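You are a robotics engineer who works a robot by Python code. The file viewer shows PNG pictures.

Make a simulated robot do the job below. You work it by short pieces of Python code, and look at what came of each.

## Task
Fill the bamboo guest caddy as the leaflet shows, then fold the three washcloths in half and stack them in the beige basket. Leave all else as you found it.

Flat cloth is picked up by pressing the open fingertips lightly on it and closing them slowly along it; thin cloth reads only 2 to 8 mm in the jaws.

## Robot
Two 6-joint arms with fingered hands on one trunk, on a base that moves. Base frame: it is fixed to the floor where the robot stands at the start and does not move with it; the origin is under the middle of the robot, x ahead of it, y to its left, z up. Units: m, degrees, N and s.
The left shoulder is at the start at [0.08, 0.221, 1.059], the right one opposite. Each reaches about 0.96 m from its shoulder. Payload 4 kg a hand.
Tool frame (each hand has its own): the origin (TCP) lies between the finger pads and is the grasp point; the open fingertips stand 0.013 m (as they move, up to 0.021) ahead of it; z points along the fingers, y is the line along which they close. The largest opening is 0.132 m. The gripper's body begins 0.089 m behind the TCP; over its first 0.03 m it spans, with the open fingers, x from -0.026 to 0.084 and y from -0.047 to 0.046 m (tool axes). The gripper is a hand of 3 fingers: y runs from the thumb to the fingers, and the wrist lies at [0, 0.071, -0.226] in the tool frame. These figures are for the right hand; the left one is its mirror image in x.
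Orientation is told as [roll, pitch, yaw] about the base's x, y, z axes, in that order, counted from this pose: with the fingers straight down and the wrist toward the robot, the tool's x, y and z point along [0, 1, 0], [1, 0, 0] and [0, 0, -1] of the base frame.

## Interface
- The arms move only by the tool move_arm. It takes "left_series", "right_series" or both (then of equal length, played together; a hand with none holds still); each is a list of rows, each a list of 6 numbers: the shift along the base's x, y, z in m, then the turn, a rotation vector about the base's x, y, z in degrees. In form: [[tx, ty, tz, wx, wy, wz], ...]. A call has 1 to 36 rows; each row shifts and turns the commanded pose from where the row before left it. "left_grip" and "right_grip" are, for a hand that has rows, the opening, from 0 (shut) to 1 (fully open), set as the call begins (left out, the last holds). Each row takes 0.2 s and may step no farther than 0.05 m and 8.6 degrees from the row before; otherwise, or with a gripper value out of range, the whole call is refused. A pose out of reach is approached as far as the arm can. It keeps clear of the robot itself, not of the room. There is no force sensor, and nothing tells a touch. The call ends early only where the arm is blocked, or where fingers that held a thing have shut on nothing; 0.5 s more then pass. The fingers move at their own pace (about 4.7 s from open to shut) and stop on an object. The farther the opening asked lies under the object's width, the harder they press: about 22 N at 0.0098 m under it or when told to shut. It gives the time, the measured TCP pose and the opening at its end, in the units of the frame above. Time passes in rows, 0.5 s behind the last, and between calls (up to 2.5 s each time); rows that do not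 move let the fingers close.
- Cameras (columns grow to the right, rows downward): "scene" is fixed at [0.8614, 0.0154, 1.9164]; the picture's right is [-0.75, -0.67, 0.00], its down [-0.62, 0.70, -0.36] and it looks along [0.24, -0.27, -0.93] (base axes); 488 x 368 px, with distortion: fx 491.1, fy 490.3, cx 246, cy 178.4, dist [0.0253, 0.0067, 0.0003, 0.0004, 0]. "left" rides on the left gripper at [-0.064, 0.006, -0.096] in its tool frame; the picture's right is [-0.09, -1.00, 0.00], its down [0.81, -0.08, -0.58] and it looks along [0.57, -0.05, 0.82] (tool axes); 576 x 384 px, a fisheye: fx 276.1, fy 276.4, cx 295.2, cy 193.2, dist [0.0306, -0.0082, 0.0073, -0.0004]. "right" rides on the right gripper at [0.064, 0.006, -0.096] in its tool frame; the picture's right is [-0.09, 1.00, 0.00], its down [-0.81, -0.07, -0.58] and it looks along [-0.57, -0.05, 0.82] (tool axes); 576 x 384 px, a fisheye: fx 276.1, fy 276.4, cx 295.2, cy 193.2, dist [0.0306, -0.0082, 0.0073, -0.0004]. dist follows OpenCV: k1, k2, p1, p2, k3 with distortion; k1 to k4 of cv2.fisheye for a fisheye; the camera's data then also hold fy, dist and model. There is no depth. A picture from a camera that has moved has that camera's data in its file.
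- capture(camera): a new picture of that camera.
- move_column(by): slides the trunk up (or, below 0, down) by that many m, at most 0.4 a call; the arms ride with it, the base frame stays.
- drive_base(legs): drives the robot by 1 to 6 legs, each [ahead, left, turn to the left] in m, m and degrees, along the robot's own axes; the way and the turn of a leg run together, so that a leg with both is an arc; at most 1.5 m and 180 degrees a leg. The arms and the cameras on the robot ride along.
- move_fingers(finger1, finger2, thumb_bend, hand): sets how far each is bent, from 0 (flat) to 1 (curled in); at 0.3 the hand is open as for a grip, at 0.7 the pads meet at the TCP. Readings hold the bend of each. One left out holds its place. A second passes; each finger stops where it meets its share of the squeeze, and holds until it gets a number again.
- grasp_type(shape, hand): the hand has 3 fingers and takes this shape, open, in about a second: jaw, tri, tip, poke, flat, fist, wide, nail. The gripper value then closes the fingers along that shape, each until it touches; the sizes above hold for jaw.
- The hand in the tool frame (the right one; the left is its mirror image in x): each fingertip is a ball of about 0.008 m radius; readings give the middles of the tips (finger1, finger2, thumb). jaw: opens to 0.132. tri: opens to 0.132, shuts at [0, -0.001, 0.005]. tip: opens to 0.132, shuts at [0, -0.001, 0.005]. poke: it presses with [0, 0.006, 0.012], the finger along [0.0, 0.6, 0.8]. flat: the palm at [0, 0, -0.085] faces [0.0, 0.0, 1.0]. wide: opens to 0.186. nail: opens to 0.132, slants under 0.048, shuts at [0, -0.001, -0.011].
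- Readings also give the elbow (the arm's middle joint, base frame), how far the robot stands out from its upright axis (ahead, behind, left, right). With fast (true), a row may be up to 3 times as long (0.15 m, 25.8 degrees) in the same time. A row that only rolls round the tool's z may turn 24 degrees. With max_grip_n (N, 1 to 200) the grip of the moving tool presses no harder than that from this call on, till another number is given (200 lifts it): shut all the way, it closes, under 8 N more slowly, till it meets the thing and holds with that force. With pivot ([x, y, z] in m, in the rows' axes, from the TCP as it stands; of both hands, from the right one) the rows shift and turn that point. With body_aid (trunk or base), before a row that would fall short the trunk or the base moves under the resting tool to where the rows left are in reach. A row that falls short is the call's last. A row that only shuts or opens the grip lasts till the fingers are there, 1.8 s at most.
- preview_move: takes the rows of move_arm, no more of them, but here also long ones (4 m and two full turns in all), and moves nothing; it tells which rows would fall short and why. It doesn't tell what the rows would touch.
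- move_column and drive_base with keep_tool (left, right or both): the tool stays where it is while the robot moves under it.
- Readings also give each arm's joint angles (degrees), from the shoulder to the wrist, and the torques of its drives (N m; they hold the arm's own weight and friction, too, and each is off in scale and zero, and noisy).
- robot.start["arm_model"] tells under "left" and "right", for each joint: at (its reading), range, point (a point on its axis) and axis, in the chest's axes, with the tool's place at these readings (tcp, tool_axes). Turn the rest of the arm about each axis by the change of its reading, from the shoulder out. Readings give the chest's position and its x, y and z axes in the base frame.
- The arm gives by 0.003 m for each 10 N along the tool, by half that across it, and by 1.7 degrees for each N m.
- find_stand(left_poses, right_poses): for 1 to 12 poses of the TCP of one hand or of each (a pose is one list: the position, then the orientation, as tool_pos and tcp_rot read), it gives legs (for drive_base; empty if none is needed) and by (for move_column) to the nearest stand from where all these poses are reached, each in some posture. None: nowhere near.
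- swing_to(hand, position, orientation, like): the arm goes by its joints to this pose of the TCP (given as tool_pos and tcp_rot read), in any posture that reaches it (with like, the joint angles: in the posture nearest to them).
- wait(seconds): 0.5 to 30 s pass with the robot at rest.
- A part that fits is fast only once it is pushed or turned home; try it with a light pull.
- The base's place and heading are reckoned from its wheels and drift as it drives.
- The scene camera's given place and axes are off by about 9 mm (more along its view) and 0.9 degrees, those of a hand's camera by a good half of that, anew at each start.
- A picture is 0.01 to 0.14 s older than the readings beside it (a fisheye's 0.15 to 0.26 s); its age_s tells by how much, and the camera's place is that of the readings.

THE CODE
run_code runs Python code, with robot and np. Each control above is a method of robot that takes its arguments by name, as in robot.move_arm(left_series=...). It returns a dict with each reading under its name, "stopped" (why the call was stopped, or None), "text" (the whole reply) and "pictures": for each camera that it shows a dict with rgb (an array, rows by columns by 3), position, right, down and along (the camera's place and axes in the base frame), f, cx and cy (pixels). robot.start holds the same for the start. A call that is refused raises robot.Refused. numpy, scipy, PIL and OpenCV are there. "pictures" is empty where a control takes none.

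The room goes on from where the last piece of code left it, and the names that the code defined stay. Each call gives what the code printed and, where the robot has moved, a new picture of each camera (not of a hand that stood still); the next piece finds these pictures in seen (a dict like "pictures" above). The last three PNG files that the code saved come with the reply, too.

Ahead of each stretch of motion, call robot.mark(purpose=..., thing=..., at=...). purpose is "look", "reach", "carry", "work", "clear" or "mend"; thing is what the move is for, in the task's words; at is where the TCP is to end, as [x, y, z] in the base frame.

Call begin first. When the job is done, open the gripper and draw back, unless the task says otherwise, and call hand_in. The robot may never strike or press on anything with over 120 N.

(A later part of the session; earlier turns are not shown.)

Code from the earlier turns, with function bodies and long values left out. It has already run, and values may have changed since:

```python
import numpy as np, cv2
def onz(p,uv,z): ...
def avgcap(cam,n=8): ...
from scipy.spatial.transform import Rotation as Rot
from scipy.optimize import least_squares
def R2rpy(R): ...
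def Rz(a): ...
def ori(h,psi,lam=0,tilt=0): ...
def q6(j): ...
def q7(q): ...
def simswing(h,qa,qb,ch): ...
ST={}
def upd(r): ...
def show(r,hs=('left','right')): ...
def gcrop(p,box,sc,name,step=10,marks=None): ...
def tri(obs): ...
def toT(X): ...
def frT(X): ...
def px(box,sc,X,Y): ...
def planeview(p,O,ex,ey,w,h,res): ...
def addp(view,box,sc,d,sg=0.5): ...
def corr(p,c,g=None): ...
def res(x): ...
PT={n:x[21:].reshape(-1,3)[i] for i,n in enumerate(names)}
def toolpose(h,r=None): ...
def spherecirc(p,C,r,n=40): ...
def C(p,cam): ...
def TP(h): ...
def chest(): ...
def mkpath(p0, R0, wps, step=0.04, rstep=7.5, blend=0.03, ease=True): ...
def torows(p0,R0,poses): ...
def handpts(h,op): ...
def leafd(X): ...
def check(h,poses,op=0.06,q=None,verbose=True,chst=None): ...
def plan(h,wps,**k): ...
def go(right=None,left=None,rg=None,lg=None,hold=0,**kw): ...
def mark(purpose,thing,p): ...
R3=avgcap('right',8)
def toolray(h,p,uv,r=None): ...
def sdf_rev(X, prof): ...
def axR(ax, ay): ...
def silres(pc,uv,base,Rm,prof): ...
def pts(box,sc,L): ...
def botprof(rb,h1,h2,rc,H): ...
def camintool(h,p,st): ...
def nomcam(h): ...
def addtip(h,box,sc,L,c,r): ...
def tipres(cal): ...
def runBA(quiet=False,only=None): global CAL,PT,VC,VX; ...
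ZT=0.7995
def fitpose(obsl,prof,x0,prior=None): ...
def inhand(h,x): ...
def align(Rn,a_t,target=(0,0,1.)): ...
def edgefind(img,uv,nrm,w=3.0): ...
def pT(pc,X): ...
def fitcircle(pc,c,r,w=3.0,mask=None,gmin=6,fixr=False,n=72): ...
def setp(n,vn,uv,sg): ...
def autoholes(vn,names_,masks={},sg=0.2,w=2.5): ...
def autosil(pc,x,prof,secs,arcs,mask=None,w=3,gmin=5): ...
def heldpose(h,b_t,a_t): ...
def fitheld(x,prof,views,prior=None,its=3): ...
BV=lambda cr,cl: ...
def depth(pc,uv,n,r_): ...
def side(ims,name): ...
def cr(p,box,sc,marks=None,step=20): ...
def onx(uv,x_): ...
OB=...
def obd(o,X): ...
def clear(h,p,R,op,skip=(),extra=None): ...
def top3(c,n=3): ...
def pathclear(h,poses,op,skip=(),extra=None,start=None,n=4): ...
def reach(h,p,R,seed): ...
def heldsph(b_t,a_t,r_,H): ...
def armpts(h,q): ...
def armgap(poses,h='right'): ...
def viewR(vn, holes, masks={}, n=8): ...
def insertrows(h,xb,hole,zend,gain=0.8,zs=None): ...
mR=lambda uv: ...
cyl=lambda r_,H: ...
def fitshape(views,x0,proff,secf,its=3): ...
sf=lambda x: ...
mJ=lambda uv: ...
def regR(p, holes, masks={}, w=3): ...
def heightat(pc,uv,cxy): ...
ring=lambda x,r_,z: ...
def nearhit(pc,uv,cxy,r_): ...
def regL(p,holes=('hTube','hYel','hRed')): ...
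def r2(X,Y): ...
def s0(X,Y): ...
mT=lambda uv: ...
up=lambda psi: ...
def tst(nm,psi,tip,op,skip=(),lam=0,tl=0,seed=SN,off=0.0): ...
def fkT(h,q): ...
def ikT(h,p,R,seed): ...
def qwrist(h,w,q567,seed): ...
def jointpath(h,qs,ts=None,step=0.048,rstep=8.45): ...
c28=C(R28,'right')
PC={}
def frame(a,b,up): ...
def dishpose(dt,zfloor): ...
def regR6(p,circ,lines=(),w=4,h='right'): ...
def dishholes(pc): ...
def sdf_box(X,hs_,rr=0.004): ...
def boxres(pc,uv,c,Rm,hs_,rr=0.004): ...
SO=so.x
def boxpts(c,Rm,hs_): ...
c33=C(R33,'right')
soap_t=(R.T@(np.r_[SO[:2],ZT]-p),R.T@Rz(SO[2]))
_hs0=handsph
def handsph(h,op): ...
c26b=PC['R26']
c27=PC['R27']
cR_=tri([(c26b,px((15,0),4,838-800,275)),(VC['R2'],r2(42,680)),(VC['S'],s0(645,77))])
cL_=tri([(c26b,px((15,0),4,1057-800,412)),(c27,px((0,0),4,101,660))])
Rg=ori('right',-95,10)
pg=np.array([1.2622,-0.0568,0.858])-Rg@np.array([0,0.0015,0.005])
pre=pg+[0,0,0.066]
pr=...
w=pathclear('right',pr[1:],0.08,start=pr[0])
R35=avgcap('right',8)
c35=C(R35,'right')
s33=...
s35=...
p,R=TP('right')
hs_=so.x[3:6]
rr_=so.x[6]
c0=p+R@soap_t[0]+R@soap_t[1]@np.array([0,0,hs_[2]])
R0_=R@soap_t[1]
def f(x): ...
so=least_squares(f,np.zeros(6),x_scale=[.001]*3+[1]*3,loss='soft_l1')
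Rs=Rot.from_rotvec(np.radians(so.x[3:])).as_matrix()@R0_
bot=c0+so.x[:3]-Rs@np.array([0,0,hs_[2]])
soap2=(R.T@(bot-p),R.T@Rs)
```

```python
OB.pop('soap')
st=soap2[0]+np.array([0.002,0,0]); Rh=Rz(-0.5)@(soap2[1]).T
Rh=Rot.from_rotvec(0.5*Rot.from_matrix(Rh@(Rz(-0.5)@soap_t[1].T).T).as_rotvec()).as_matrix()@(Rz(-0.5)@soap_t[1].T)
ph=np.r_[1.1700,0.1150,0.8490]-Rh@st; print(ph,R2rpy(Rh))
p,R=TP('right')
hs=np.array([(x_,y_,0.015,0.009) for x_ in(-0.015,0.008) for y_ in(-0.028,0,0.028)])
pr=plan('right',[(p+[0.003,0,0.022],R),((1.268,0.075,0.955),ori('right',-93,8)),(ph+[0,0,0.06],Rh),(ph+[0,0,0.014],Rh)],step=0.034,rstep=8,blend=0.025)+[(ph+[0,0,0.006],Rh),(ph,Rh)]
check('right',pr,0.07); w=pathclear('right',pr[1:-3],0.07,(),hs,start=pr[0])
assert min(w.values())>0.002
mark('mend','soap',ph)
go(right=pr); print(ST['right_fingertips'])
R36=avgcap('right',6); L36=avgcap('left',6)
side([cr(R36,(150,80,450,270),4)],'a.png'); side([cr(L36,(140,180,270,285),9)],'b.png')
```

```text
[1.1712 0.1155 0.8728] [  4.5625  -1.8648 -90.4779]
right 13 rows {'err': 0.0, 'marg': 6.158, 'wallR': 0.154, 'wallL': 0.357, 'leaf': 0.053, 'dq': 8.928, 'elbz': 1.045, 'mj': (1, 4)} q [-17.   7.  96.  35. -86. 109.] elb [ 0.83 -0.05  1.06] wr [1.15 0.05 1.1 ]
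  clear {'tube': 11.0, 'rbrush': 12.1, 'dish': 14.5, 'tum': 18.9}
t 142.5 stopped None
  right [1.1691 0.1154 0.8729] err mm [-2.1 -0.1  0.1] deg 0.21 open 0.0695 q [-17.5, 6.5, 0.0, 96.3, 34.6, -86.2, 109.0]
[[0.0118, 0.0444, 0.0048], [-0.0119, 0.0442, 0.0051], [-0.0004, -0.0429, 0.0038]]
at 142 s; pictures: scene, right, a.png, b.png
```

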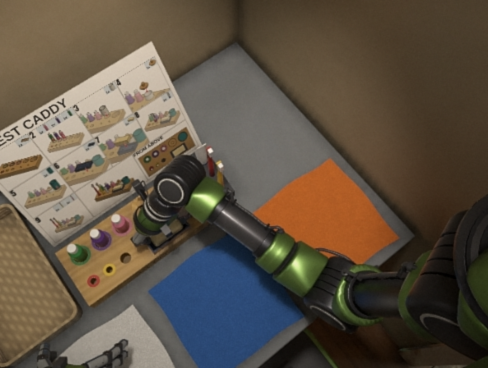

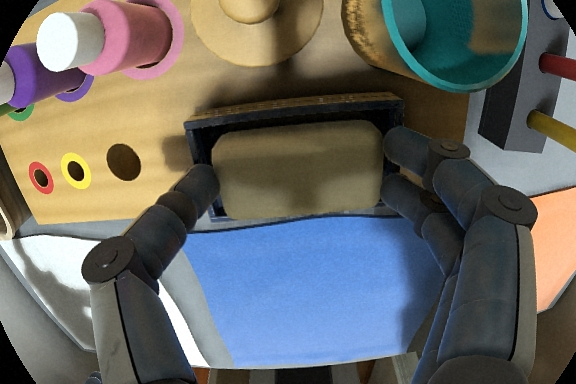

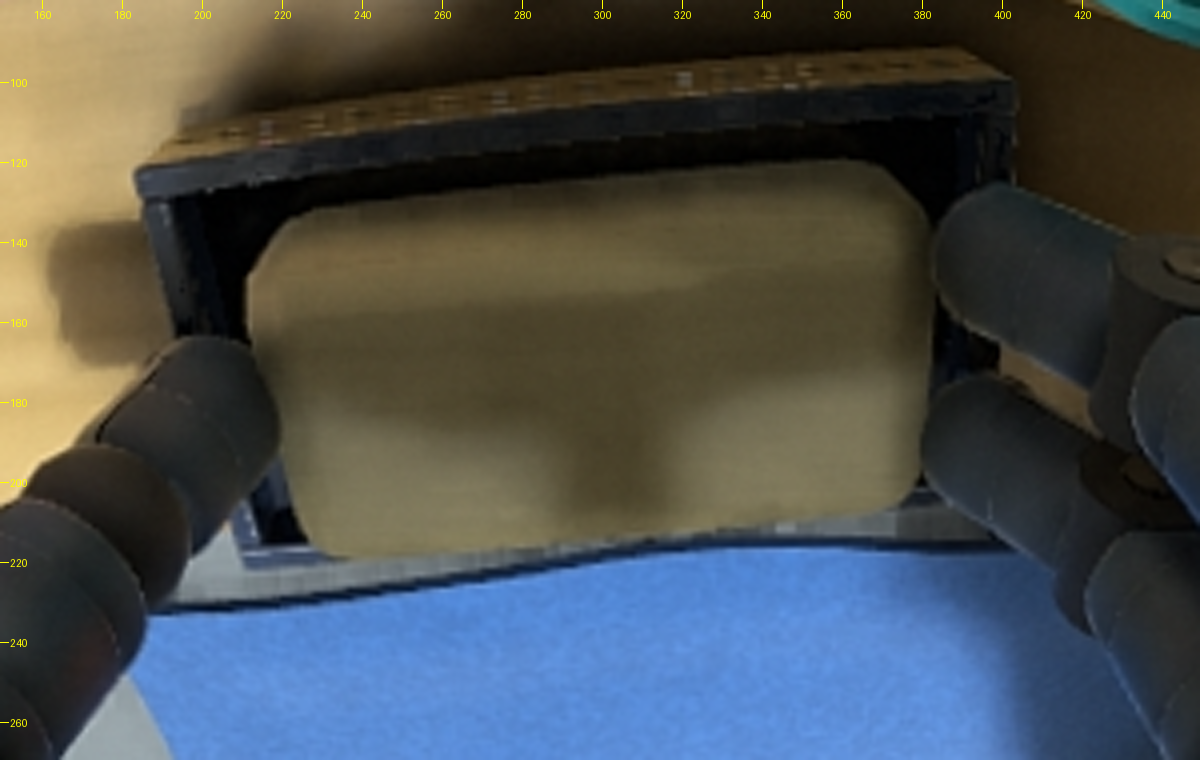

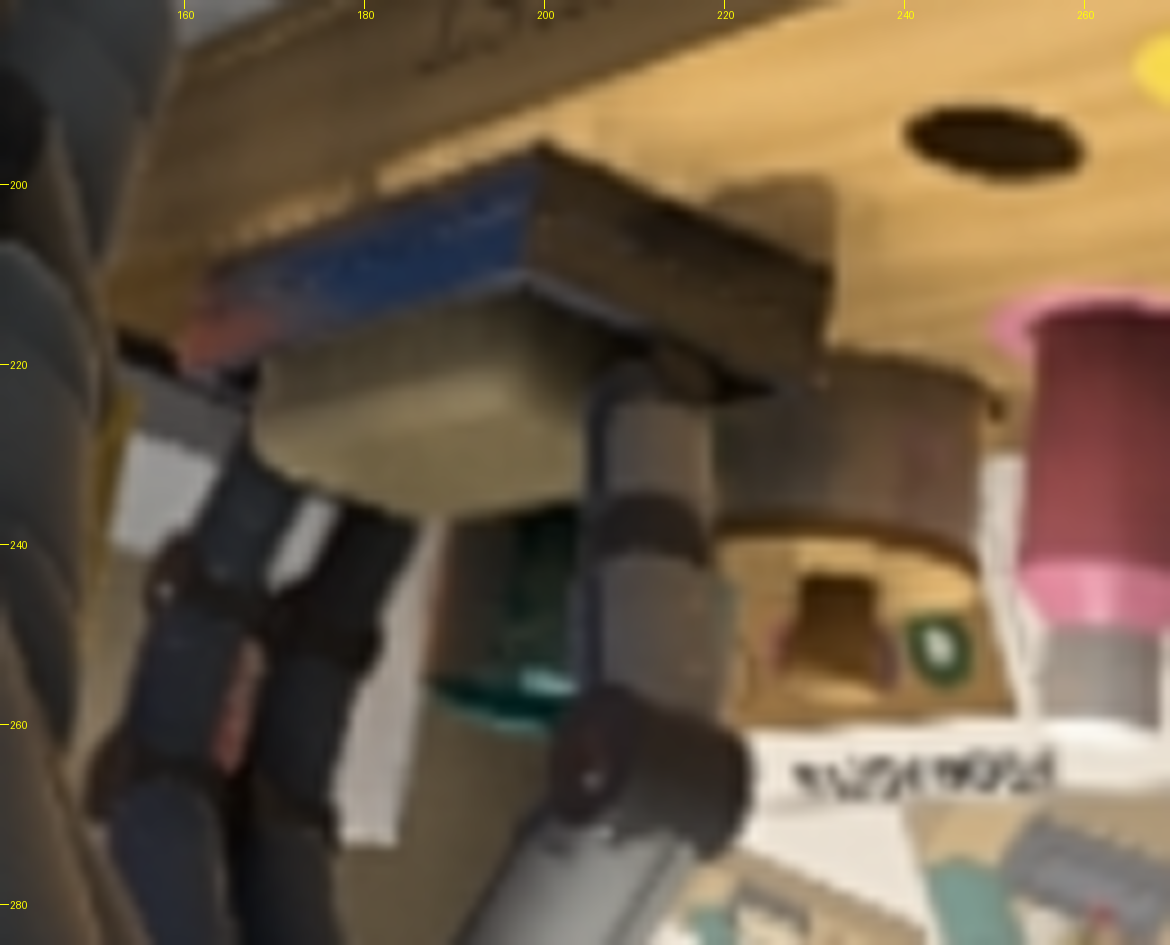

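```python
OB['soap']=('box',1.17,0.115,0.02,0.0365,0.872,-0.5)
p,R=TP('right')
mark('clear','soap',p+[0,0,0.04])
go(right=[(p+[0.001,0,z],R) for z in(0.003,0.004,0.005,0.012,0.028,0.044)],rg=0.63)
print(ST['right_opening'])
assert ST['right_opening']>0.08
pr=plan('right',[((1.19,0.11,0.935),None),((1.265,0.075,0.945),ori('right',-95,8)),(pre+[0.003,0.03,0.008],Rg),(pre,Rg)],step=0.038,rstep=8,blend=0.035)
check('right',pr,0.08); w=pathclear('right',pr,0.08)
assert min(w.values())>0.003
mark('reach','toothpaste tube',pre)
go(right=pr,rg=0.32)
R37=avgcap('right',8); c37=C(R37,'right')
side([cr(R37,(200,40,400,260),5)],'a.png'); print(ST['right_fingertips'])
```

```text
t 144.2 stopped None
  right [1.1699 0.115  0.9124] err mm [-0.2 -0.4 -4.5] deg 0.22 open 0.0813 q [-17.5, 7.6, 0.0, 101.7, 34.4, -91.7, 112.8]
0.0813
right 9 rows {'err': 0.0, 'marg': 7.812, 'wallR': 0.156, 'wallL': 0.354, 'leaf': 0.047, 'dq': 9.27, 'elbz': 1.066, 'mj': (8, 4)} q [   6.   28.   74.   42. -107.  104.] elb [ 0.96 -0.09  1.12] wr [ 1.3  -0.13  1.15]
  clear {'tube': 10.5, 'rbrush': 13.8, 'tum': 25.1, 'soap': 28.7}
t 146.6 stopped None
  right [ 1.2637 -0.0558  0.9287] err mm [ 0.5 -0.5 -0.2] deg 0.33 open 0.0416 q [5.9, 27.6, 0.0, 74.9, 42.5, -107.5, 104.0]
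[[0.0128, 0.0287, 0.0059], [-0.0116, 0.029, 0.0052], [0.0006, -0.0312, 0.0044]]
at 147 s; pictures: scene, right, a.png
```

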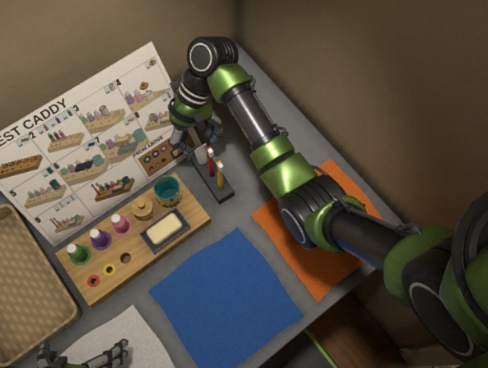

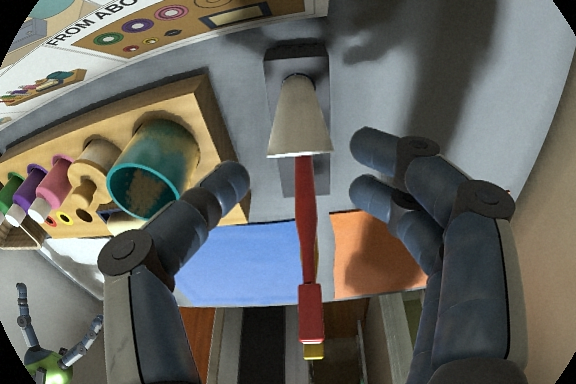

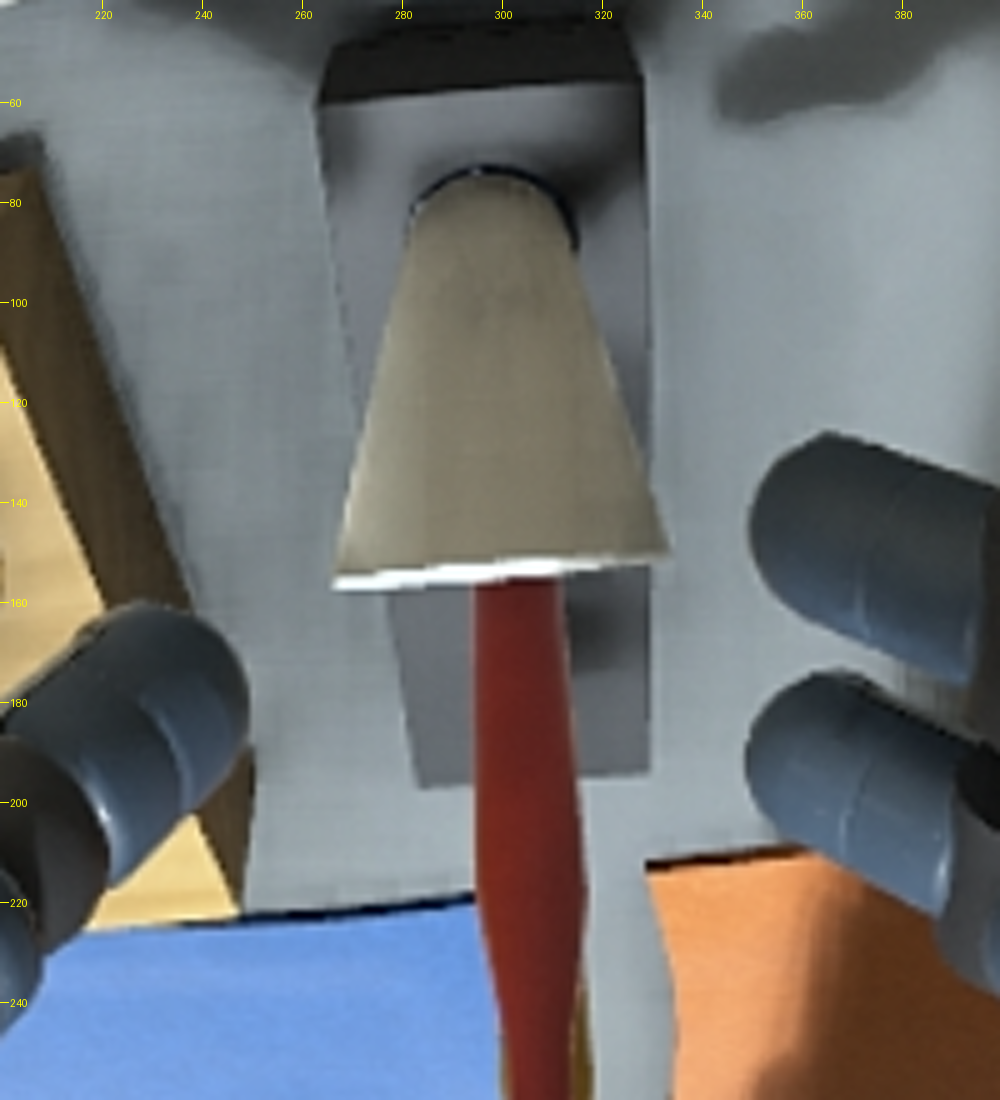

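```python
ce=toT(onz(c37,pts((200,40),5,[(333,583),(671,555)]),0.9105)); print(ce,np.linalg.norm(ce[1]-ce[0]),np.degrees(np.arctan2(*(ce[1]-ce[0])[[1,0]])))
c,rr,q,e=fitcircle(c37,[1.262,-0.056,0.832],0.0122,w=3,mask=lambda uv:uv[:,1]<85,fixr=True); print(c,len(q),e)
mid=c*(1-0.33)+ce.mean(0)*0.33; print(mid)
pg=np.r_[mid[0]+0.001,mid[1],0.858]-Rg@np.array([0,0.0015,0.005]); print(pg)
pa=plan('right',[(pg+[0,0,0.045],Rg),(pg,Rg)],step=0.02); pathclear('right',pa,0.0416,('tube',))
```

```text
[[ 1.2638 -0.0413  0.9105]
 [ 1.2616 -0.0727  0.9105]] 0.03146739872572569 -94.13278164051356
[ 1.2593 -0.0556  0.832 ] 29 0.19024163765142693
[ 1.2604 -0.056   0.8579]
[ 1.2624 -0.0546  0.8629]
  clear {'rbrush': 12.7, 'holder': 16.1, 'leaf': 20.1, 'tum': 34.3}
at 147 s; pictures: none, as the robot has not moved
```

```python
mark('reach','toothpaste tube',pg)
go(right=pa)
go(right=[],rg=0.0,hold=1,max_grip_n=8); print(ST['right_fingertips'])
R38=avgcap('right',8); c38=C(R38,'right')
side([cr(R38,(210,90,410,310),5)],'a.png')
```

```text
t 148.1 stopped None
  right [ 1.2622 -0.0539  0.8634] err mm [-0.3  0.7  0.5] deg 0.37 open 0.0416 q [5.5, 27.4, 0.0, 64.4, 40.4, -99.6, 97.2]
t 150.0 stopped None
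  right [ 1.2622 -0.0541  0.8633]  open 0.0152 q [5.5, 27.3, 0.0, 64.4, 40.4, -99.5, 97.2]
[[0.0125, 0.017, 0.0062], [-0.0118, 0.0172, 0.005], [0.0, -0.0168, 0.0047]]
at 150 s; pictures: scene, right, a.png
```

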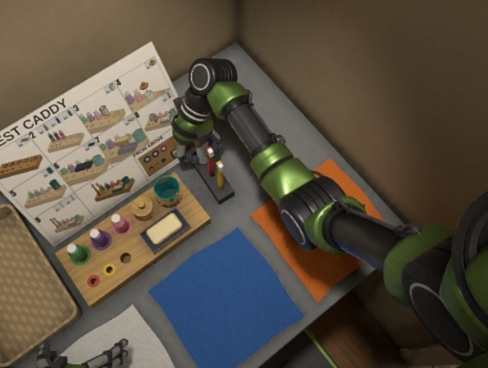

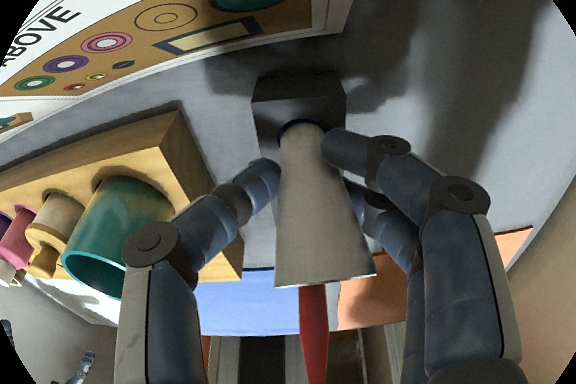

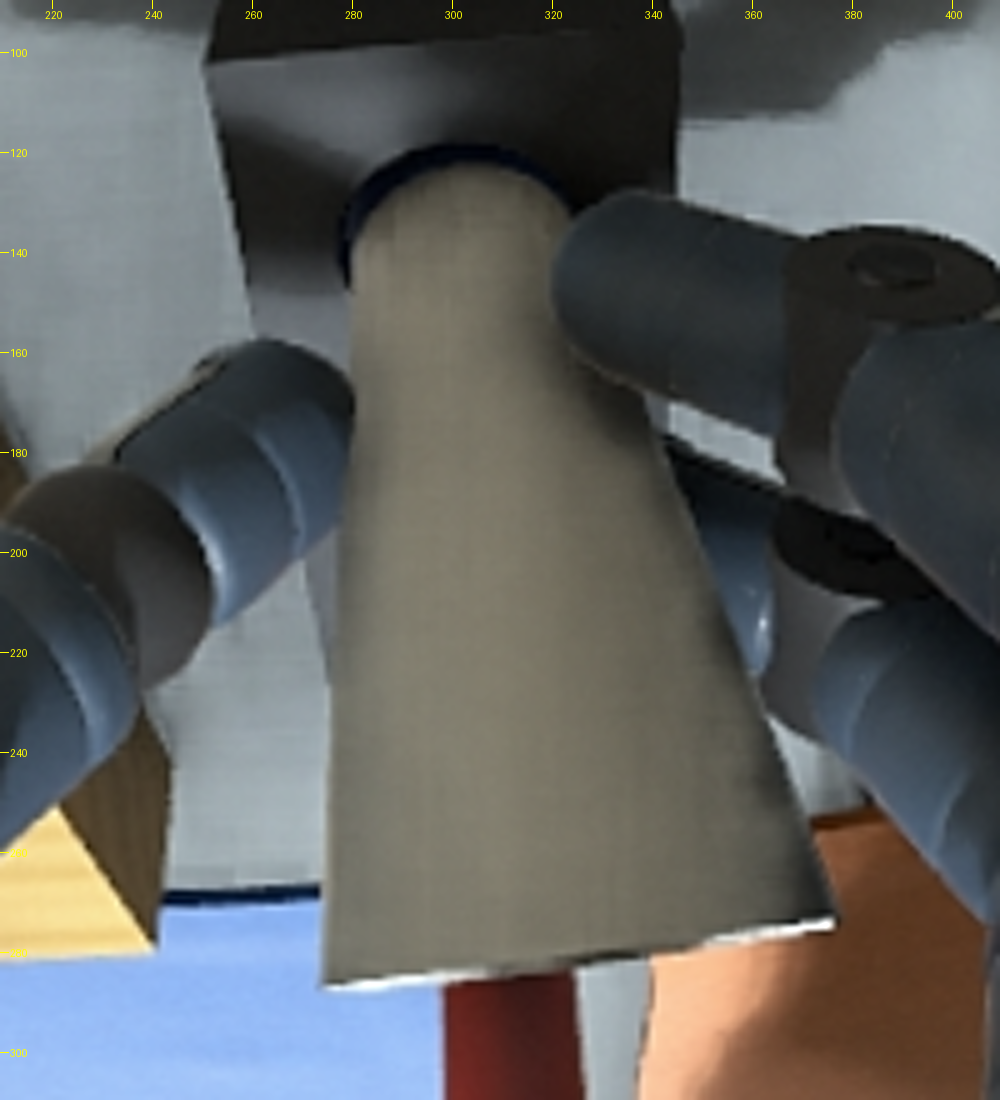

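```python
def crimp(pc,uv,wd=0.0315):
    o=toT(pc['position']); X=toT(onz(pc,uv,0.9105)); k=wd/np.linalg.norm(X[1]-X[0]); return o+(X-o)*k
ce=toT(onz(c38,pts((210,90),5,[(323,988),(836,922)]),0.9105)); print(ce,np.linalg.norm(ce[1]-ce[0]))
c,rr,q,e=fitcircle(c38,[1.26,-0.056,0.832],0.0122,w=4,mask=lambda uv:(uv[:,1]<140)&(uv[:,0]<322),fixr=True); print('hole',c,len(q),e)
bb=toT(onz(c38,pts((210,90),5,[(353,280),(365,220),(410,180),(470,163),(530,178),(565,210)]),0.833))
so=least_squares(lambda x:np.linalg.norm(bb[:,:2]-x[:2],axis=1)-x[2],[1.26,-0.056,0.0105]); print('body base',so.x)
foot=np.r_[so.x[:2],0.833]; ax=ce.mean(0)-foot; print(ax,np.degrees(ax[:2]/ax[2]))
```

```text
[[ 1.2625 -0.0457  0.9105]
 [ 1.2638 -0.0768  0.9105]] 0.03104978627778145
hole [ 1.2596 -0.0564  0.832 ] 23 0.11483866543388357
body base [ 1.2582 -0.057   0.0115]
[ 0.0049 -0.0043  0.0775] [ 3.65   -3.1761]
at 150 s; pictures: none, as the robot has not moved
```

```python
p,R=TP('right'); foot=np.array([1.2597,-0.0566,0.833]); top=ce.mean(0)+[0.0005,0,0]; a=(top-foot)/np.linalg.norm(top-foot)
a_t=R.T@a; b_t=R.T@(foot-a*0.023-p); cr_t=R.T@((ce[1]-ce[0])/np.linalg.norm(ce[1]-ce[0])); print(b_t,a_t)
Ru=align(R,a_t); pu=np.r_[foot[:2],0.810]-Ru@b_t
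OB.pop('tube')
Rh=align(ori('right',-91,8),a_t); ph=PT['hTube']+[0,0,0.018]-Rh@b_t
first=[(pu+[0,0,0.003],Ru),(pu+[0,0,0.012],Ru)]
pr=first+mkpath(first[-1][0],Ru,[(pu+[0,0,0.06],Ru),((1.265,0.03,0.975),None),((1.20,0.17,0.98),Rh),(ph+[0,0,0.035],Rh),(ph,Rh)],step=0.04,blend=0.025)
check('right',pr,0.016); w=pathclear('right',pr[4:],0.016,(),heldsph(b_t,a_t,0.013,0.1),start=pr[3],n=6); pathclear('right',pr[:5],0.016); armgap(pr)
assert min(w.values())>0.002
mark('carry','toothpaste tube',ph-[0,0,0.047])
go(right=pr); print(ST['right_fingertips'])
R39=avgcap('right',8); L39=avgcap('left',8)
side([cr(R39,(210,70,410,310),3),cr(L39,(205,180,285,290),7)],'a.png')
```

```text
[0.0059 0.0013 0.053 ] [-0.1215  0.0588 -0.9909]
right 14 rows {'err': 0.0, 'marg': 9.061, 'wallR': 0.173, 'wallL': 0.259, 'leaf': 0.021, 'dq': 4.681, 'elbz': 1.038, 'mj': (5, 4)} q [-28.  21.  82.  35. -89. 125.] elb [0.9  0.01 1.09] wr [1.2  0.16 1.14]
  clear {'rbrush': 12.1, 'caddy': 13.7, 'tum': 22.7, 'knob': 27.4, 'pink': 27.9, 'holder': 31.9}
  clear {'rbrush': 5.4, 'holder': 17.4, 'leaf': 22.2, 'tum': 33.9}
  gap to other arm 0.151
t 153.4 stopped None
  right [1.1762 0.222  0.91  ] err mm [-0.1  0.3  0.2] deg 0.23 open 0.0152 q [-27.8, 21.2, 0.0, 82.7, 34.5, -89.6, 125.6]
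[[0.0122, 0.0158, 0.006], [-0.0126, 0.0164, 0.0048], [-0.0005, -0.0151, 0.0038]]
at 153 s; pictures: scene, right, a.png
```

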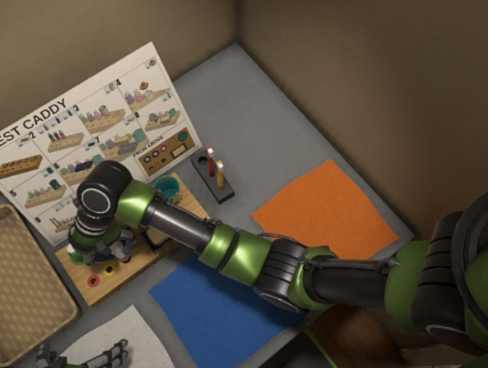

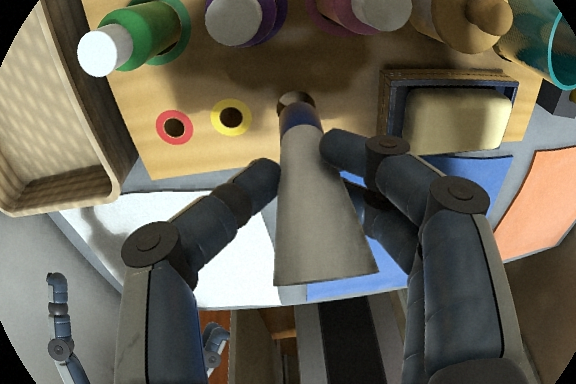

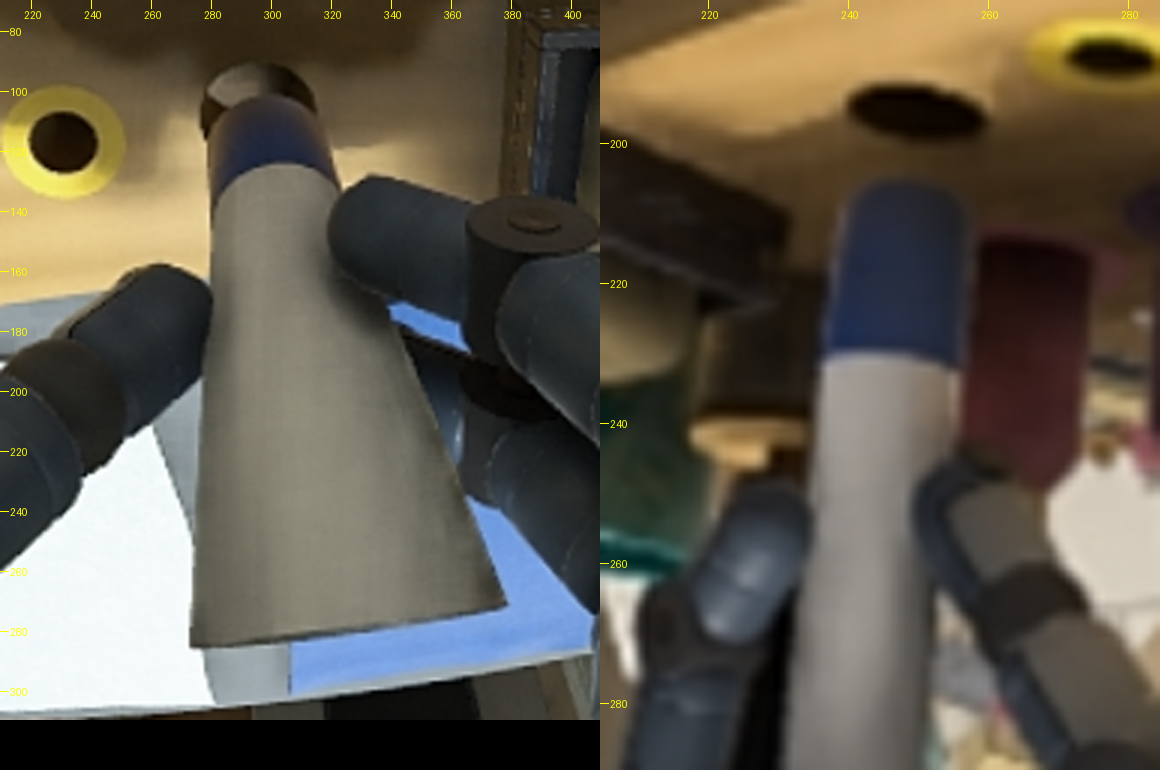

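```python
c39=regR6(R39,[('hYel',0.0134,None),('hRed',0.0134,None),('hTube',0.0122,lambda uv:uv[:,1]<104),('hGreen',0.0224,lambda uv:(uv[:,0]>165)&(uv[:,1]>22))]); l39=regL(L39)
tr=pts((210,70),3,[(208,160),(212,130),(232,105),(265,95),(300,105),(322,135),(333,170),(209,200)])
tl_=pts((205,180),7,[(840-600,215),(832-600,280),(826-600,340),(968-600,225),(966-600,290),(963-600,345),(870-600,184),(900-600,181),(935-600,187)])
cu=pts((210,70),3,[(190,647),(508,604)])
x0=heldpose('right',b_t,a_t)
def f(x):
    prof=[(0,0),(x[5]-0.0008,0),(x[5],0.0008),(x[5],0.04),(0,0.04)]; Rm=axR(x[3],x[4]); top=x[:3]+Rm[:,2]*x[6]; e=np.array([np.cos(x[7]),np.sin(x[7]),0]); e=Rm@e
    return np.r_[silres(c39,tr,x[:3],Rm,prof),silres(l39,tl_,x[:3],Rm,prof),(pT(c39,[top-e*0.0157,top+e*0.0157])-cu).ravel(),(x[2]+x[6]-(x0[2]+0.1005))/0.0007]
so=least_squares(f,np.r_[x0,0.011,0.1005,-np.pi/2],x_scale=[.001]*3+[.01]*2+[.001,.001,.02],loss='soft_l1'); print(so.x,np.abs(so.fun).round(1)); xb=so.x[:5]
print('offset mm',((xb[:3]-PT['hTube'])*1000).round(1),'tilt deg',np.degrees(xb[3:]).round(1),'x0',x0)
```

```text
reg [ 0.0002 -0.0007 -0.0026  0.0642 -0.0263  0.0454] cam shift mm [ 2.3 -0.3  1.5] rms 0.25
  L shift [-0.57  0.33] 3
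[ 1.1765  0.2171  0.8546  0.0204 -0.0011  0.0111  0.1041 -1.5707] [0.  0.1 0.3 0.2 0.  0.  0.1 0.4 0.  0.1 0.  1.  0.5 0.2 0.2 0.  0.2 0.5 0.2 0.7 0.1 1.9]
offset mm [ 0.8 -0.2 16. ] tilt deg [ 1.2 -0.1] x0 [1.1756 0.2174 0.8568 0.0002 0.004 ]
at 153 s; pictures: none, as the robot has not moved
```

```python
pi_=insertrows('right',xb,PT['hTube'],0.8085,0.8,zs=[0.1,0.22,0.36,0.52,0.7,0.88,1.0]); pathclear('right',pi_,0.034)
mark('carry','toothpaste tube',pi_[-1][0])
go(right=pi_)
R40=avgcap('right',6); L40=avgcap('left',4); print(ST['right_fingertips'])
side([cr(R40,(210,70,410,310),3,np.vstack([tr,cu])),cr(L40,(205,170,285,280),7)],'a.png')
```

```text
clear {'caddy': 10.6, 'dish': 19.6, 'soap': 25.0, 'pink': 26.9}
t 155.2 stopped None
  right [1.1748 0.2224 0.8643] err mm [0.3 0.2 0.4] deg 0.15 open 0.0152 q [-28.1, 19.8, 0.0, 77.1, 34.3, -82.9, 121.3]
[[0.0122, 0.0158, 0.006], [-0.0126, 0.0164, 0.0048], [-0.0005, -0.0151, 0.0038]]
at 155 s; pictures: scene, right, a.png
```

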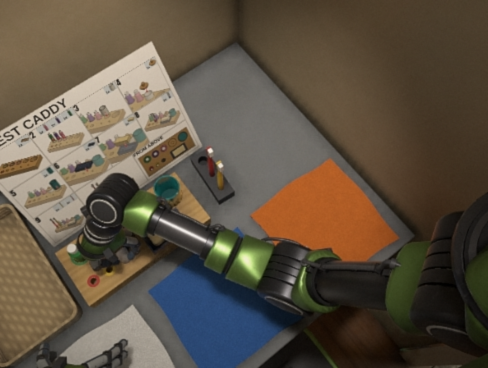

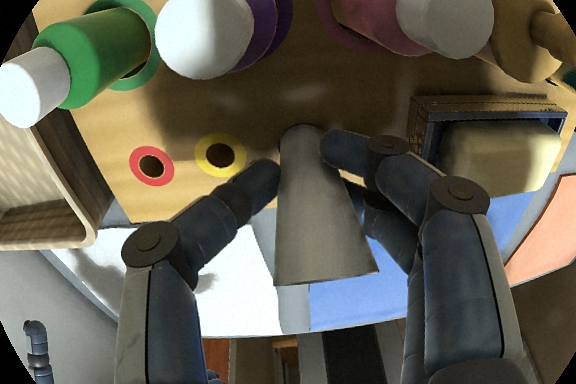

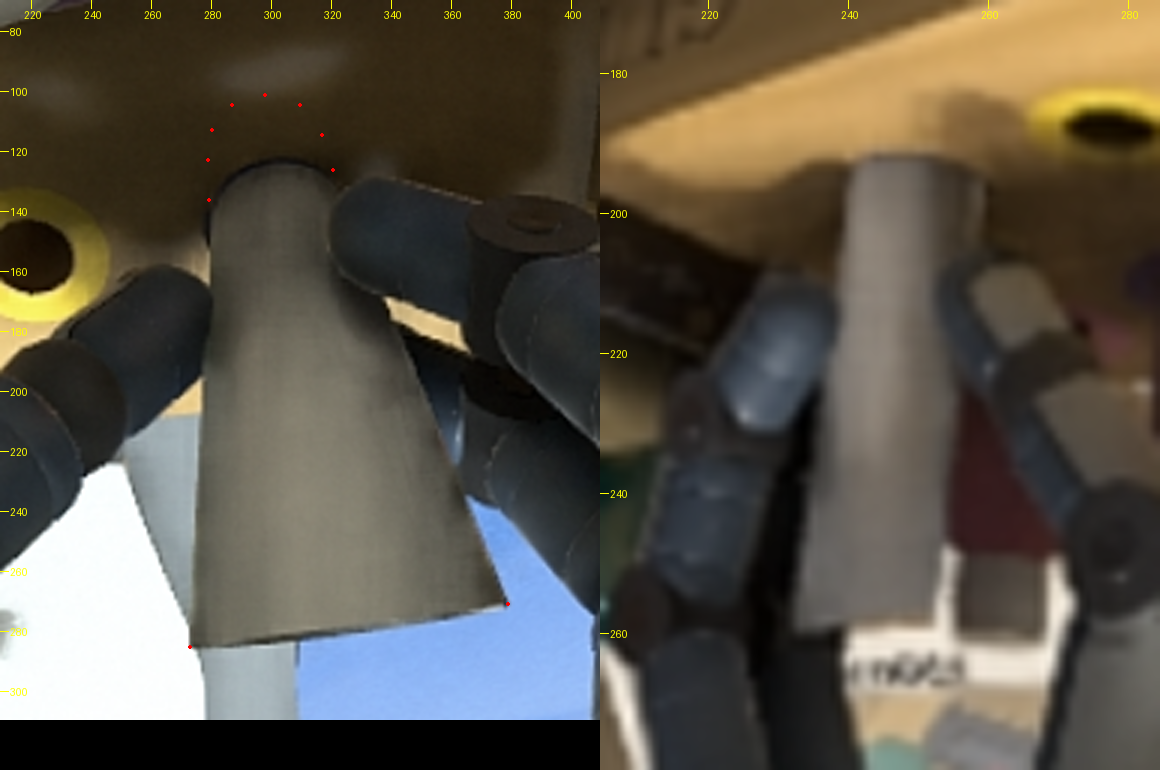

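```python
def profile(pc,cxy,zs,r0=0.006):
    out=[]; o=toT(pc['position'])[:2]-cxy; n=np.array([-o[1],o[0],0])/np.linalg.norm(o)
    for z in zs:
        e=[]
        for sg in(-1,1):
            a=pT(pc,np.r_[cxy,z]+sg*n*0.005)[0]; b=pT(pc,np.r_[cxy,z]+sg*n*0.006)[0]; k=np.linalg.norm(b-a)
            q,g=edgefind(pc['rgb'],a[None],((b-a)/k)[None],w=3.2*k); e.append(sg*(0.005+((q[0]-a)@(b-a))/k/k*0.001))
        out.append((z,round((e[1]-e[0])/2*1000,1),round((e[1]+e[0])/2*1000,1)))
    return out
zs=np.arange(0.84,0.96,0.008).round(3)
print(profile(c37,np.array([1.2210,-0.0530]),zs[5:])); print(profile(VC['R2'],np.array([1.1815,-0.0493]),zs)); print(profile(c28,np.array([1.2212,-0.053]),zs[:8]))
side([cr(R37,(270,150,350,370),4,pT(c37,[(1.221,-0.053,z) for z in np.arange(0.88,0.99,0.01)]))],'a.png')
```

```text
[(np.float64(0.88), np.float64(5.7), np.float64(-0.4)), (np.float64(0.888), np.float64(5.9), np.float64(-0.5)), (np.float64(0.896), np.float64(6.0), np.float64(-0.6)), (np.float64(0.904), np.float64(6.2), np.float64(-0.7)), (np.float64(0.912), np.float64(6.2), np.float64(-0.6)), (np.float64(0.92), np.float64(5.5), np.float64(-0.6)), (np.float64(0.928), np.float64(4.9), np.float64(-1.3)), (np.float64(0.936), np.float64(4.6), np.float64(-1.4)), (np.float64(0.944), np.float64(4.0), np.float64(-1.4)), (np.float64(0.952), np.float64(3.1), np.float64(-0.9))]
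[(np.float64(0.84), np.float64(6.1), np.float64(0.4)), (np.float64(0.848), np.float64(6.3), np.float64(0.4)), (np.float64(0.856), np.float64(5.5), np.float64(0.3)), (np.float64(0.864), np.float64(6.2), np.float64(-0.6)), (np.float64(0.872), np.float64(6.8), np.float64(0.3)), (np.float64(0.88), np.float64(6.4), np.float64(-0.0)), (np.float64(0.888), np.float64(6.1), np.float64(0.5)), (np.float64(0.896), np.float64(6.5), np.float64(0.3)), (np.float64(0.904), np.float64(6.5), np.float64(0.5)), (np.float64(0.912), np.float64(6.2), np.float64(0.3)), (np.float64(0.92), np.float64(5.6), np.float64(0.7)), (np.float64(0.928), np.float64(5.1), np.float64(0.7)), (np.float64(0.936), np.float64(5.9), np.float64(-0.1)), (np.float64(0.944), np.float64(4.0), np.float64(-1.1)), (np.float64(0.952), np.float64(7.8), np.float64(-0.6))]
[(np.float64(0.84), np.float64(6.1), np.float64(-1.0)), (np.float64(0.848), np.float64(5.7), np.float64(-1.3)), (np.float64(0.856), np.float64(6.2), np.float64(-0.3)), (np.float64(0.864), np.float64(6.1), np.float64(-1.6)), (np.float64(0.872), np.float64(6.6), np.float64(-1.1)), (np.float64(0.88), np.float64(6.1), np.float64(-1.1)), (np.float64(0.888), np.float64(6.3), np.float64(-1.0)), (np.float64(0.896), np.float64(6.7), np.float64(-1.5))]
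at 155 s; pictures: a.png
```

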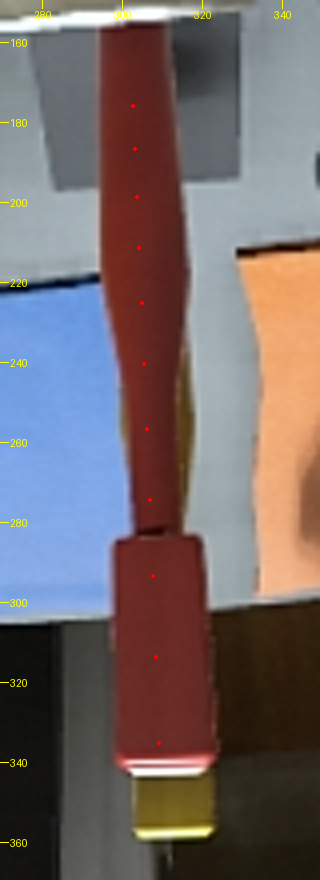

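```python
OB['tubeA']=('box',1.1757,0.2173,0.002,0.016,0.9125,0); OB['tubeB']=('box',1.1757,0.2173,0.005,0.0145,0.895,0); OB['tubeC']=('cyl',1.1757,0.2173,0.011,0.87)
for psi in(-135,-120,-105,-90,-75,-60,-45,-30,-15):
    row=[]
    for lam in(-12,0,12):
        R=ori('right',psi,lam); p=np.array([1.176,0.259,0.912])-R@np.array([0,0.003,0.005])
        row.append((lam,top3(clear('right',p,R,0.005),1),top3(clear('right',p,R,0.018),1),reach('right',p+[0,0,0.045],R,[-30,20,85,30,-85,110])[2]))
    print(psi,row)
for psi in(-135,-120,-105,-90,-75,-60,-45,-30):
    R=ori('right',psi,0); p=np.array([1.1764,0.299,0.912])-R@np.array([0,0.003,0.005]); OB['yb2']=('cyl',1.174,0.259,0.008,0.985)
    a=top3(clear('right',p,R,0.025),1); OB.pop('yb2'); OB['rb2']=('cyl',1.174,0.299,0.008,0.985); p=np.array([1.176,0.259,0.912])-R@np.array([0,0.003,0.005]); b=clear('right',p,R,0.025)['rb2']; OB.pop('rb2')
    print(psi,'red after yellow',a,' yellow after red',round(b*1000,1))
```

```text
-135 [(-12, {'tubeA': 3.3}, {'tubeA': -0.2}, 0), (0, {'tubeA': 1.4}, {'tubeA': -1.7}, 0), (12, {'tubeA': -1.1}, {'tubeA': -3.7}, 0)]
-120 [(-12, {'tubeA': 3.7}, {'tubeA': 0.0}, 16), (0, {'tubeA': 1.7}, {'tubeA': -2.2}, 16), (12, {'tubeA': -0.7}, {'tubeA': -4.1}, 15)]
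-105 [(-12, {'tubeA': 5.1}, {'tubeA': 1.4}, 33), (0, {'tubeA': 3.8}, {'tubeA': 0.4}, 31), (12, {'tubeA': 2.8}, {'tubeA': -0.2}, 28)]
-90 [(-12, {'tubeA': 7.3}, {'tubeA': 4.8}, 34), (0, {'tubeA': 7.4}, {'tubeA': 4.9}, 27), (12, {'tubeA': 7.7}, {'tubeA': 5.0}, 21)]
-75 [(-12, {'tubeA': 2.4}, {'tubeA': -0.7}, 26), (0, {'tubeA': 3.6}, {'tubeA': 0.0}, 19), (12, {'tubeA': 5.0}, {'tubeA': 1.1}, 14)]
-60 [(-12, {'tubeA': -0.8}, {'tubeA': -4.1}, 18), (0, {'tubeA': 1.7}, {'tubeA': -2.2}, 11), (12, {'tubeA': 3.7}, {'tubeA': 0.0}, 6)]
-45 [(-12, {'tubeA': -1.1}, {'tubeA': -3.5}, 9), (0, {'tubeA': 1.4}, {'tubeA': -1.5}, 3), (12, {'tubeA': 3.3}, {'tubeA': -0.2}, 0)]
-30 [(-12, {'tubeA': 0.8}, {'tubeA': 1.1}, 0), (0, {'tubeA': 2.2}, {'tubeA': 1.4}, 0), (12, {'tubeA': 4.0}, {'tubeA': 1.9}, 0)]
-15 [(-12, {'tubeA': 3.9}, {'tubeA': 5.9}, 0), (0, {'tubeA': 4.4}, {'tubeA': 5.6}, 0), (12, {'tubeA': 4.8}, {'tubeA': 6.0}, 0)]
-135 red after yellow {'yb2': -4.5}  yellow after red 12.0
-120 red after yellow {'yb2': -13.1}  yellow after red 2.3
-105 red after yellow {'yb2': -15.1}  yellow after red -8.0
-90 red after yellow {'yb2': -9.5}  yellow after red -16.3
-75 red after yellow {'yb2': -18.6}  yellow after red -12.0
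-60 red after yellow {'yb2': -9.4}  yellow after red -1.6
-45 red after yellow {'yb2': -0.3}  yellow after red 8.4
-30 red after yellow {'yb2': 7.7}  yellow after red 16.8
at 155 s; pictures: none, as the robot has not moved
```

```python
SP=[0,10,95,-25,-80,-130]
for psi in(135,140,145):
    tst('ypick',psi,(1.1815,-0.0495,0.905),0.034,('ybrush',),seed=SP,off=0.003)
    tst('yplace',psi+5,(1.176,0.259,0.909),0.03,(),seed=[-40,30,70,-35,-95,-110],off=0.003)
    OB['yb2']=('cyl',1.174,0.259,0.008,0.985); tst('rplace',psi+5,(1.1764,0.299,0.909),0.03,(),seed=[-40,30,70,-35,-95,-110],off=0.003); OB.pop('yb2')
p,R=TP('right'); qa=q6(ST['right_joint angles'])
Rg=ori('right',140,0); pg=np.array([1.1815,-0.0495,0.905])-Rg@np.array([0,0.003,0.005]); pre=pg+[0,0,0.088]
q0=ikT('right',p,R,qa); q1=ikT('right',p+[0,0,0.07],R,qa); q2=qwrist('right',np.array([1.13,0.10,1.22]),[25,-85,90],q1)
qe=ikT('right',pre,Rg,SP); qd=ikT('right',pre+[0.01,0.015,0.045],ori('right',122,8),qe)
q3=qwrist('right',np.array([1.08,0.04,1.25]),[5,-72,10],q2); q4=qwrist('right',np.array([1.08,0.01,1.255]),[-18,-80,-70],q3)
print(np.array([q0,q1,q2,q3,q4,qd,qe]).round(0))
pj=jointpath('right',[q0,q1,q2,q3,q4,qd,qe],[0,0.07,0.2,0.46,0.72,0.91,1],rstep=8.3); print(len(pj))
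check('right',pj,0.04); w=pathclear('right',pj[2:],0.04,start=pj[1],n=6); w=pathclear('right',pj[:3],0.04); armgap(pj)
print(np.array([a[0] for a in pj[::3]]).round(3))
```

```text
ypick 135 0 0 {'rbrush': 5.9, 'holder': 64.0, 'tum': 67.9, 'caddy': 70.1} (array([ -10.,    3.,  106.,  -32.,  -85., -129.]), np.float64(0.0002), 30) (np.float64(0.0), 22)
yplace 140 0 0 {'tubeA': 11.7, 'tubeB': 14.4, 'purple': 21.5, 'tubeC': 35.4} (array([ -45.,   24.,   78.,  -40.,  -96., -102.]), np.float64(0.0001), 19) (np.float64(0.0), 12)
rplace 140 0 0 {'yb2': 14.4, 'green': 22.9, 'purple': 34.1, 'tubeA': 41.1} (array([-48.,  29.,  70., -40., -96., -98.]), np.float64(0.0001), 19) (np.float64(0.0), 12)
ypick 140 0 0 {'rbrush': 3.0, 'holder': 64.0, 'tum': 69.7, 'caddy': 70.4} (array([ -10.,    2.,  107.,  -30.,  -82., -133.]), np.float64(0.0002), 33) (np.float64(0.0), 24)
yplace 145 0 0 {'tubeA': 13.8, 'tubeB': 16.2, 'purple': 20.1, 'tubeC': 36.5} (array([ -45.,   23.,   79.,  -39.,  -93., -106.]), np.float64(0.0001), 22) (np.float64(0.0), 15)
rplace 145 0 0 {'yb2': 17.2, 'green': 21.0, 'purple': 34.6, 'tubeA': 44.0} (array([ -48.,   28.,   71.,  -40.,  -93., -102.]), np.float64(0.0001), 22) (np.float64(0.0), 15)
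ypick 145 0 0 {'rbrush': 0.2, 'holder': 64.0, 'caddy': 70.9, 'tum': 71.6} (array([  -9.,    2.,  108.,  -27.,  -80., -138.]), np.float64(0.0001), 34) (np.float64(0.0), 26)
yplace 150 0 0 {'tubeA': 15.9, 'tubeB': 18.1, 'purple': 19.0, 'tubeC': 37.8} (array([ -45.,   23.,   81.,  -38.,  -91., -110.]), np.float64(0.0001), 24) (np.float64(0.0002), 17)
rplace 150 0 0 {'green': 19.3, 'yb2': 19.4, 'purple': 35.4, 'tubeA': 46.9} (array([ -48.,   27.,   73.,  -39.,  -90., -106.]), np.float64(0.0001), 25) (np.float64(0.0), 18)
[[ -28.   20.   76.   34.  -83.  121.]
 [ -28.   21.   86.   34.  -92.  127.]
 [ -24.   11.  111.   25.  -85.   90.]
 [ -19.    4.  126.    5.  -72.   10.]
 [ -14.    4.  128.  -18.  -80.  -70.]
 [ -12.   11.  120.  -36. -105. -125.]
 [ -10.    7.  117.  -30.  -95. -141.]]
40
right 40 rows {'err': 0.0, 'marg': 10.057, 'wallR': 0.199, 'wallL': 0.256, 'leaf': 0.11, 'dq': 7.735, 'elbz': 1.058, 'mj': (36, 4)} q [ -10.    7.  117.  -30.  -95. -141.] elb [ 0.83 -0.06  1.06] wr [ 1.13 -0.01  1.22]
  clear {'rbrush': 9.3, 'ybrush': 12.2, 'tubeA': 20.4, 'tubeB': 36.2, 'pink': 43.9, 'purple': 50.8}
  clear {'tubeA': 0.6, 'tubeB': 1.2, 'tubeC': 6.1, 'caddy': 17.3}
  gap to other arm 0.147
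[[ 1.171  0.222  0.89 ]
 [ 1.207  0.21   0.974]
 [ 1.245  0.176  1.016]
 [ 1.278  0.148  1.07 ]
 [ 1.298  0.129  1.131]
 [ 1.303  0.117  1.183]
 [ 1.301  0.115  1.211]
 [ 1.296  0.114  1.21 ]
 [ 1.289  0.108  1.188]
 [ 1.278  0.089  1.151]
 [ 1.262  0.054  1.107]
 [ 1.235  0.006  1.068]
 [ 1.195 -0.035  1.044]
 [ 1.184 -0.051  0.998]]
at 155 s; pictures: none, as the robot has not moved
```

```python
Rg=ori('right',129,0); pg=np.array([1.1815,-0.0495,0.905])-Rg@np.array([0,0.003,0.005]); pre=pg+[0,0,0.09]
qe=ikT('right',pre,Rg,SP); qd=ikT('right',pre+[0.01,0.015,0.045],ori('right',113,12),qe)
pj=jointpath('right',[q1,q2,q3,q4,qd,qe],[0,0.15,0.42,0.70,0.9,1],rstep=8.3); print(len(pj))
check('right',pj,0.04,q=q1); w=pathclear('right',pj,0.044,start=(p+[0,0,0.07],R),n=6)
upr=[(p+[0,-0.002*min(z/0.02,1),z],R) for z in(0,0,0,0,0.008,0.026,0.05,0.07)]; pathclear('right',upr,0.044)
assert min(w.values())>0.003 and len(pj)<=36
mark('clear','toothpaste tube',p+[0,0,0.07])
go(right=upr,rg=0.33)
mark('reach','yellow toothbrush',pre)
go(right=pj,rg=0.26)
R41=avgcap('right',8); c41=C(R41,'right')
side([cr(R41,(220,40,400,200),6)],'a.png'); print(ST['right_fingertips'])
```

```text
38
right 38 rows {'err': 0.0, 'marg': 8.132, 'wallR': 0.204, 'wallL': 0.264, 'leaf': 0.133, 'dq': 7.511, 'elbz': 1.058, 'mj': (34, 4)} q [ -11.    9.  115.  -35. -100. -132.] elb [ 0.84 -0.05  1.07] wr [1.14 0.   1.23]
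  clear {'ybrush': 15.0, 'rbrush': 15.8, 'tubeA': 15.9, 'tubeB': 30.5, 'pink': 39.4, 'purple': 45.4}
  clear {'tubeB': 4.0, 'tubeA': 4.3, 'tubeC': 8.3, 'caddy': 10.7}
Traceback (most recent call last):
  File "code100", line 7, in <module>
    assert min(w.values())>0.003 and len(pj)<=36
           ^^^^^^^^^^^^^^^^^^^^^^^^^^^^^^^^^^^^^
AssertionError
at 155 s; pictures: none, as the robot has not moved
```

```python
mark('clear','toothpaste tube',pj[2][0])
go(right=upr+pj[:3],rg=0.33)
mark('reach','yellow toothbrush',pre)
go(right=pj[3:],rg=0.26)
R41=avgcap('right',8); c41=C(R41,'right')
side([cr(R41,(220,40,400,200),6)],'a.png'); print(ST['right_fingertips'])
```

```text
t 158.9 stopped None
  right [1.2128 0.1996 0.9687] err mm [ 0.4 -0.1 -0.4] deg 0.21 open 0.0439 q [-26.5, 16.1, 0.0, 99.3, 30.3, -89.0, 112.5]
t 166.5 stopped None
  right [ 1.1832 -0.052   0.9999] err mm [-0.2 -0.1 -0.1] deg 0.37 open 0.0329 q [-11.3, 8.6, 0.0, 115.7, -35.6, -100.5, -132.2]
[[0.0126, 0.0256, 0.0061], [-0.0124, 0.0246, 0.0048], [-0.0008, -0.0264, 0.0048]]
at 166 s; pictures: scene, right, a.png
```

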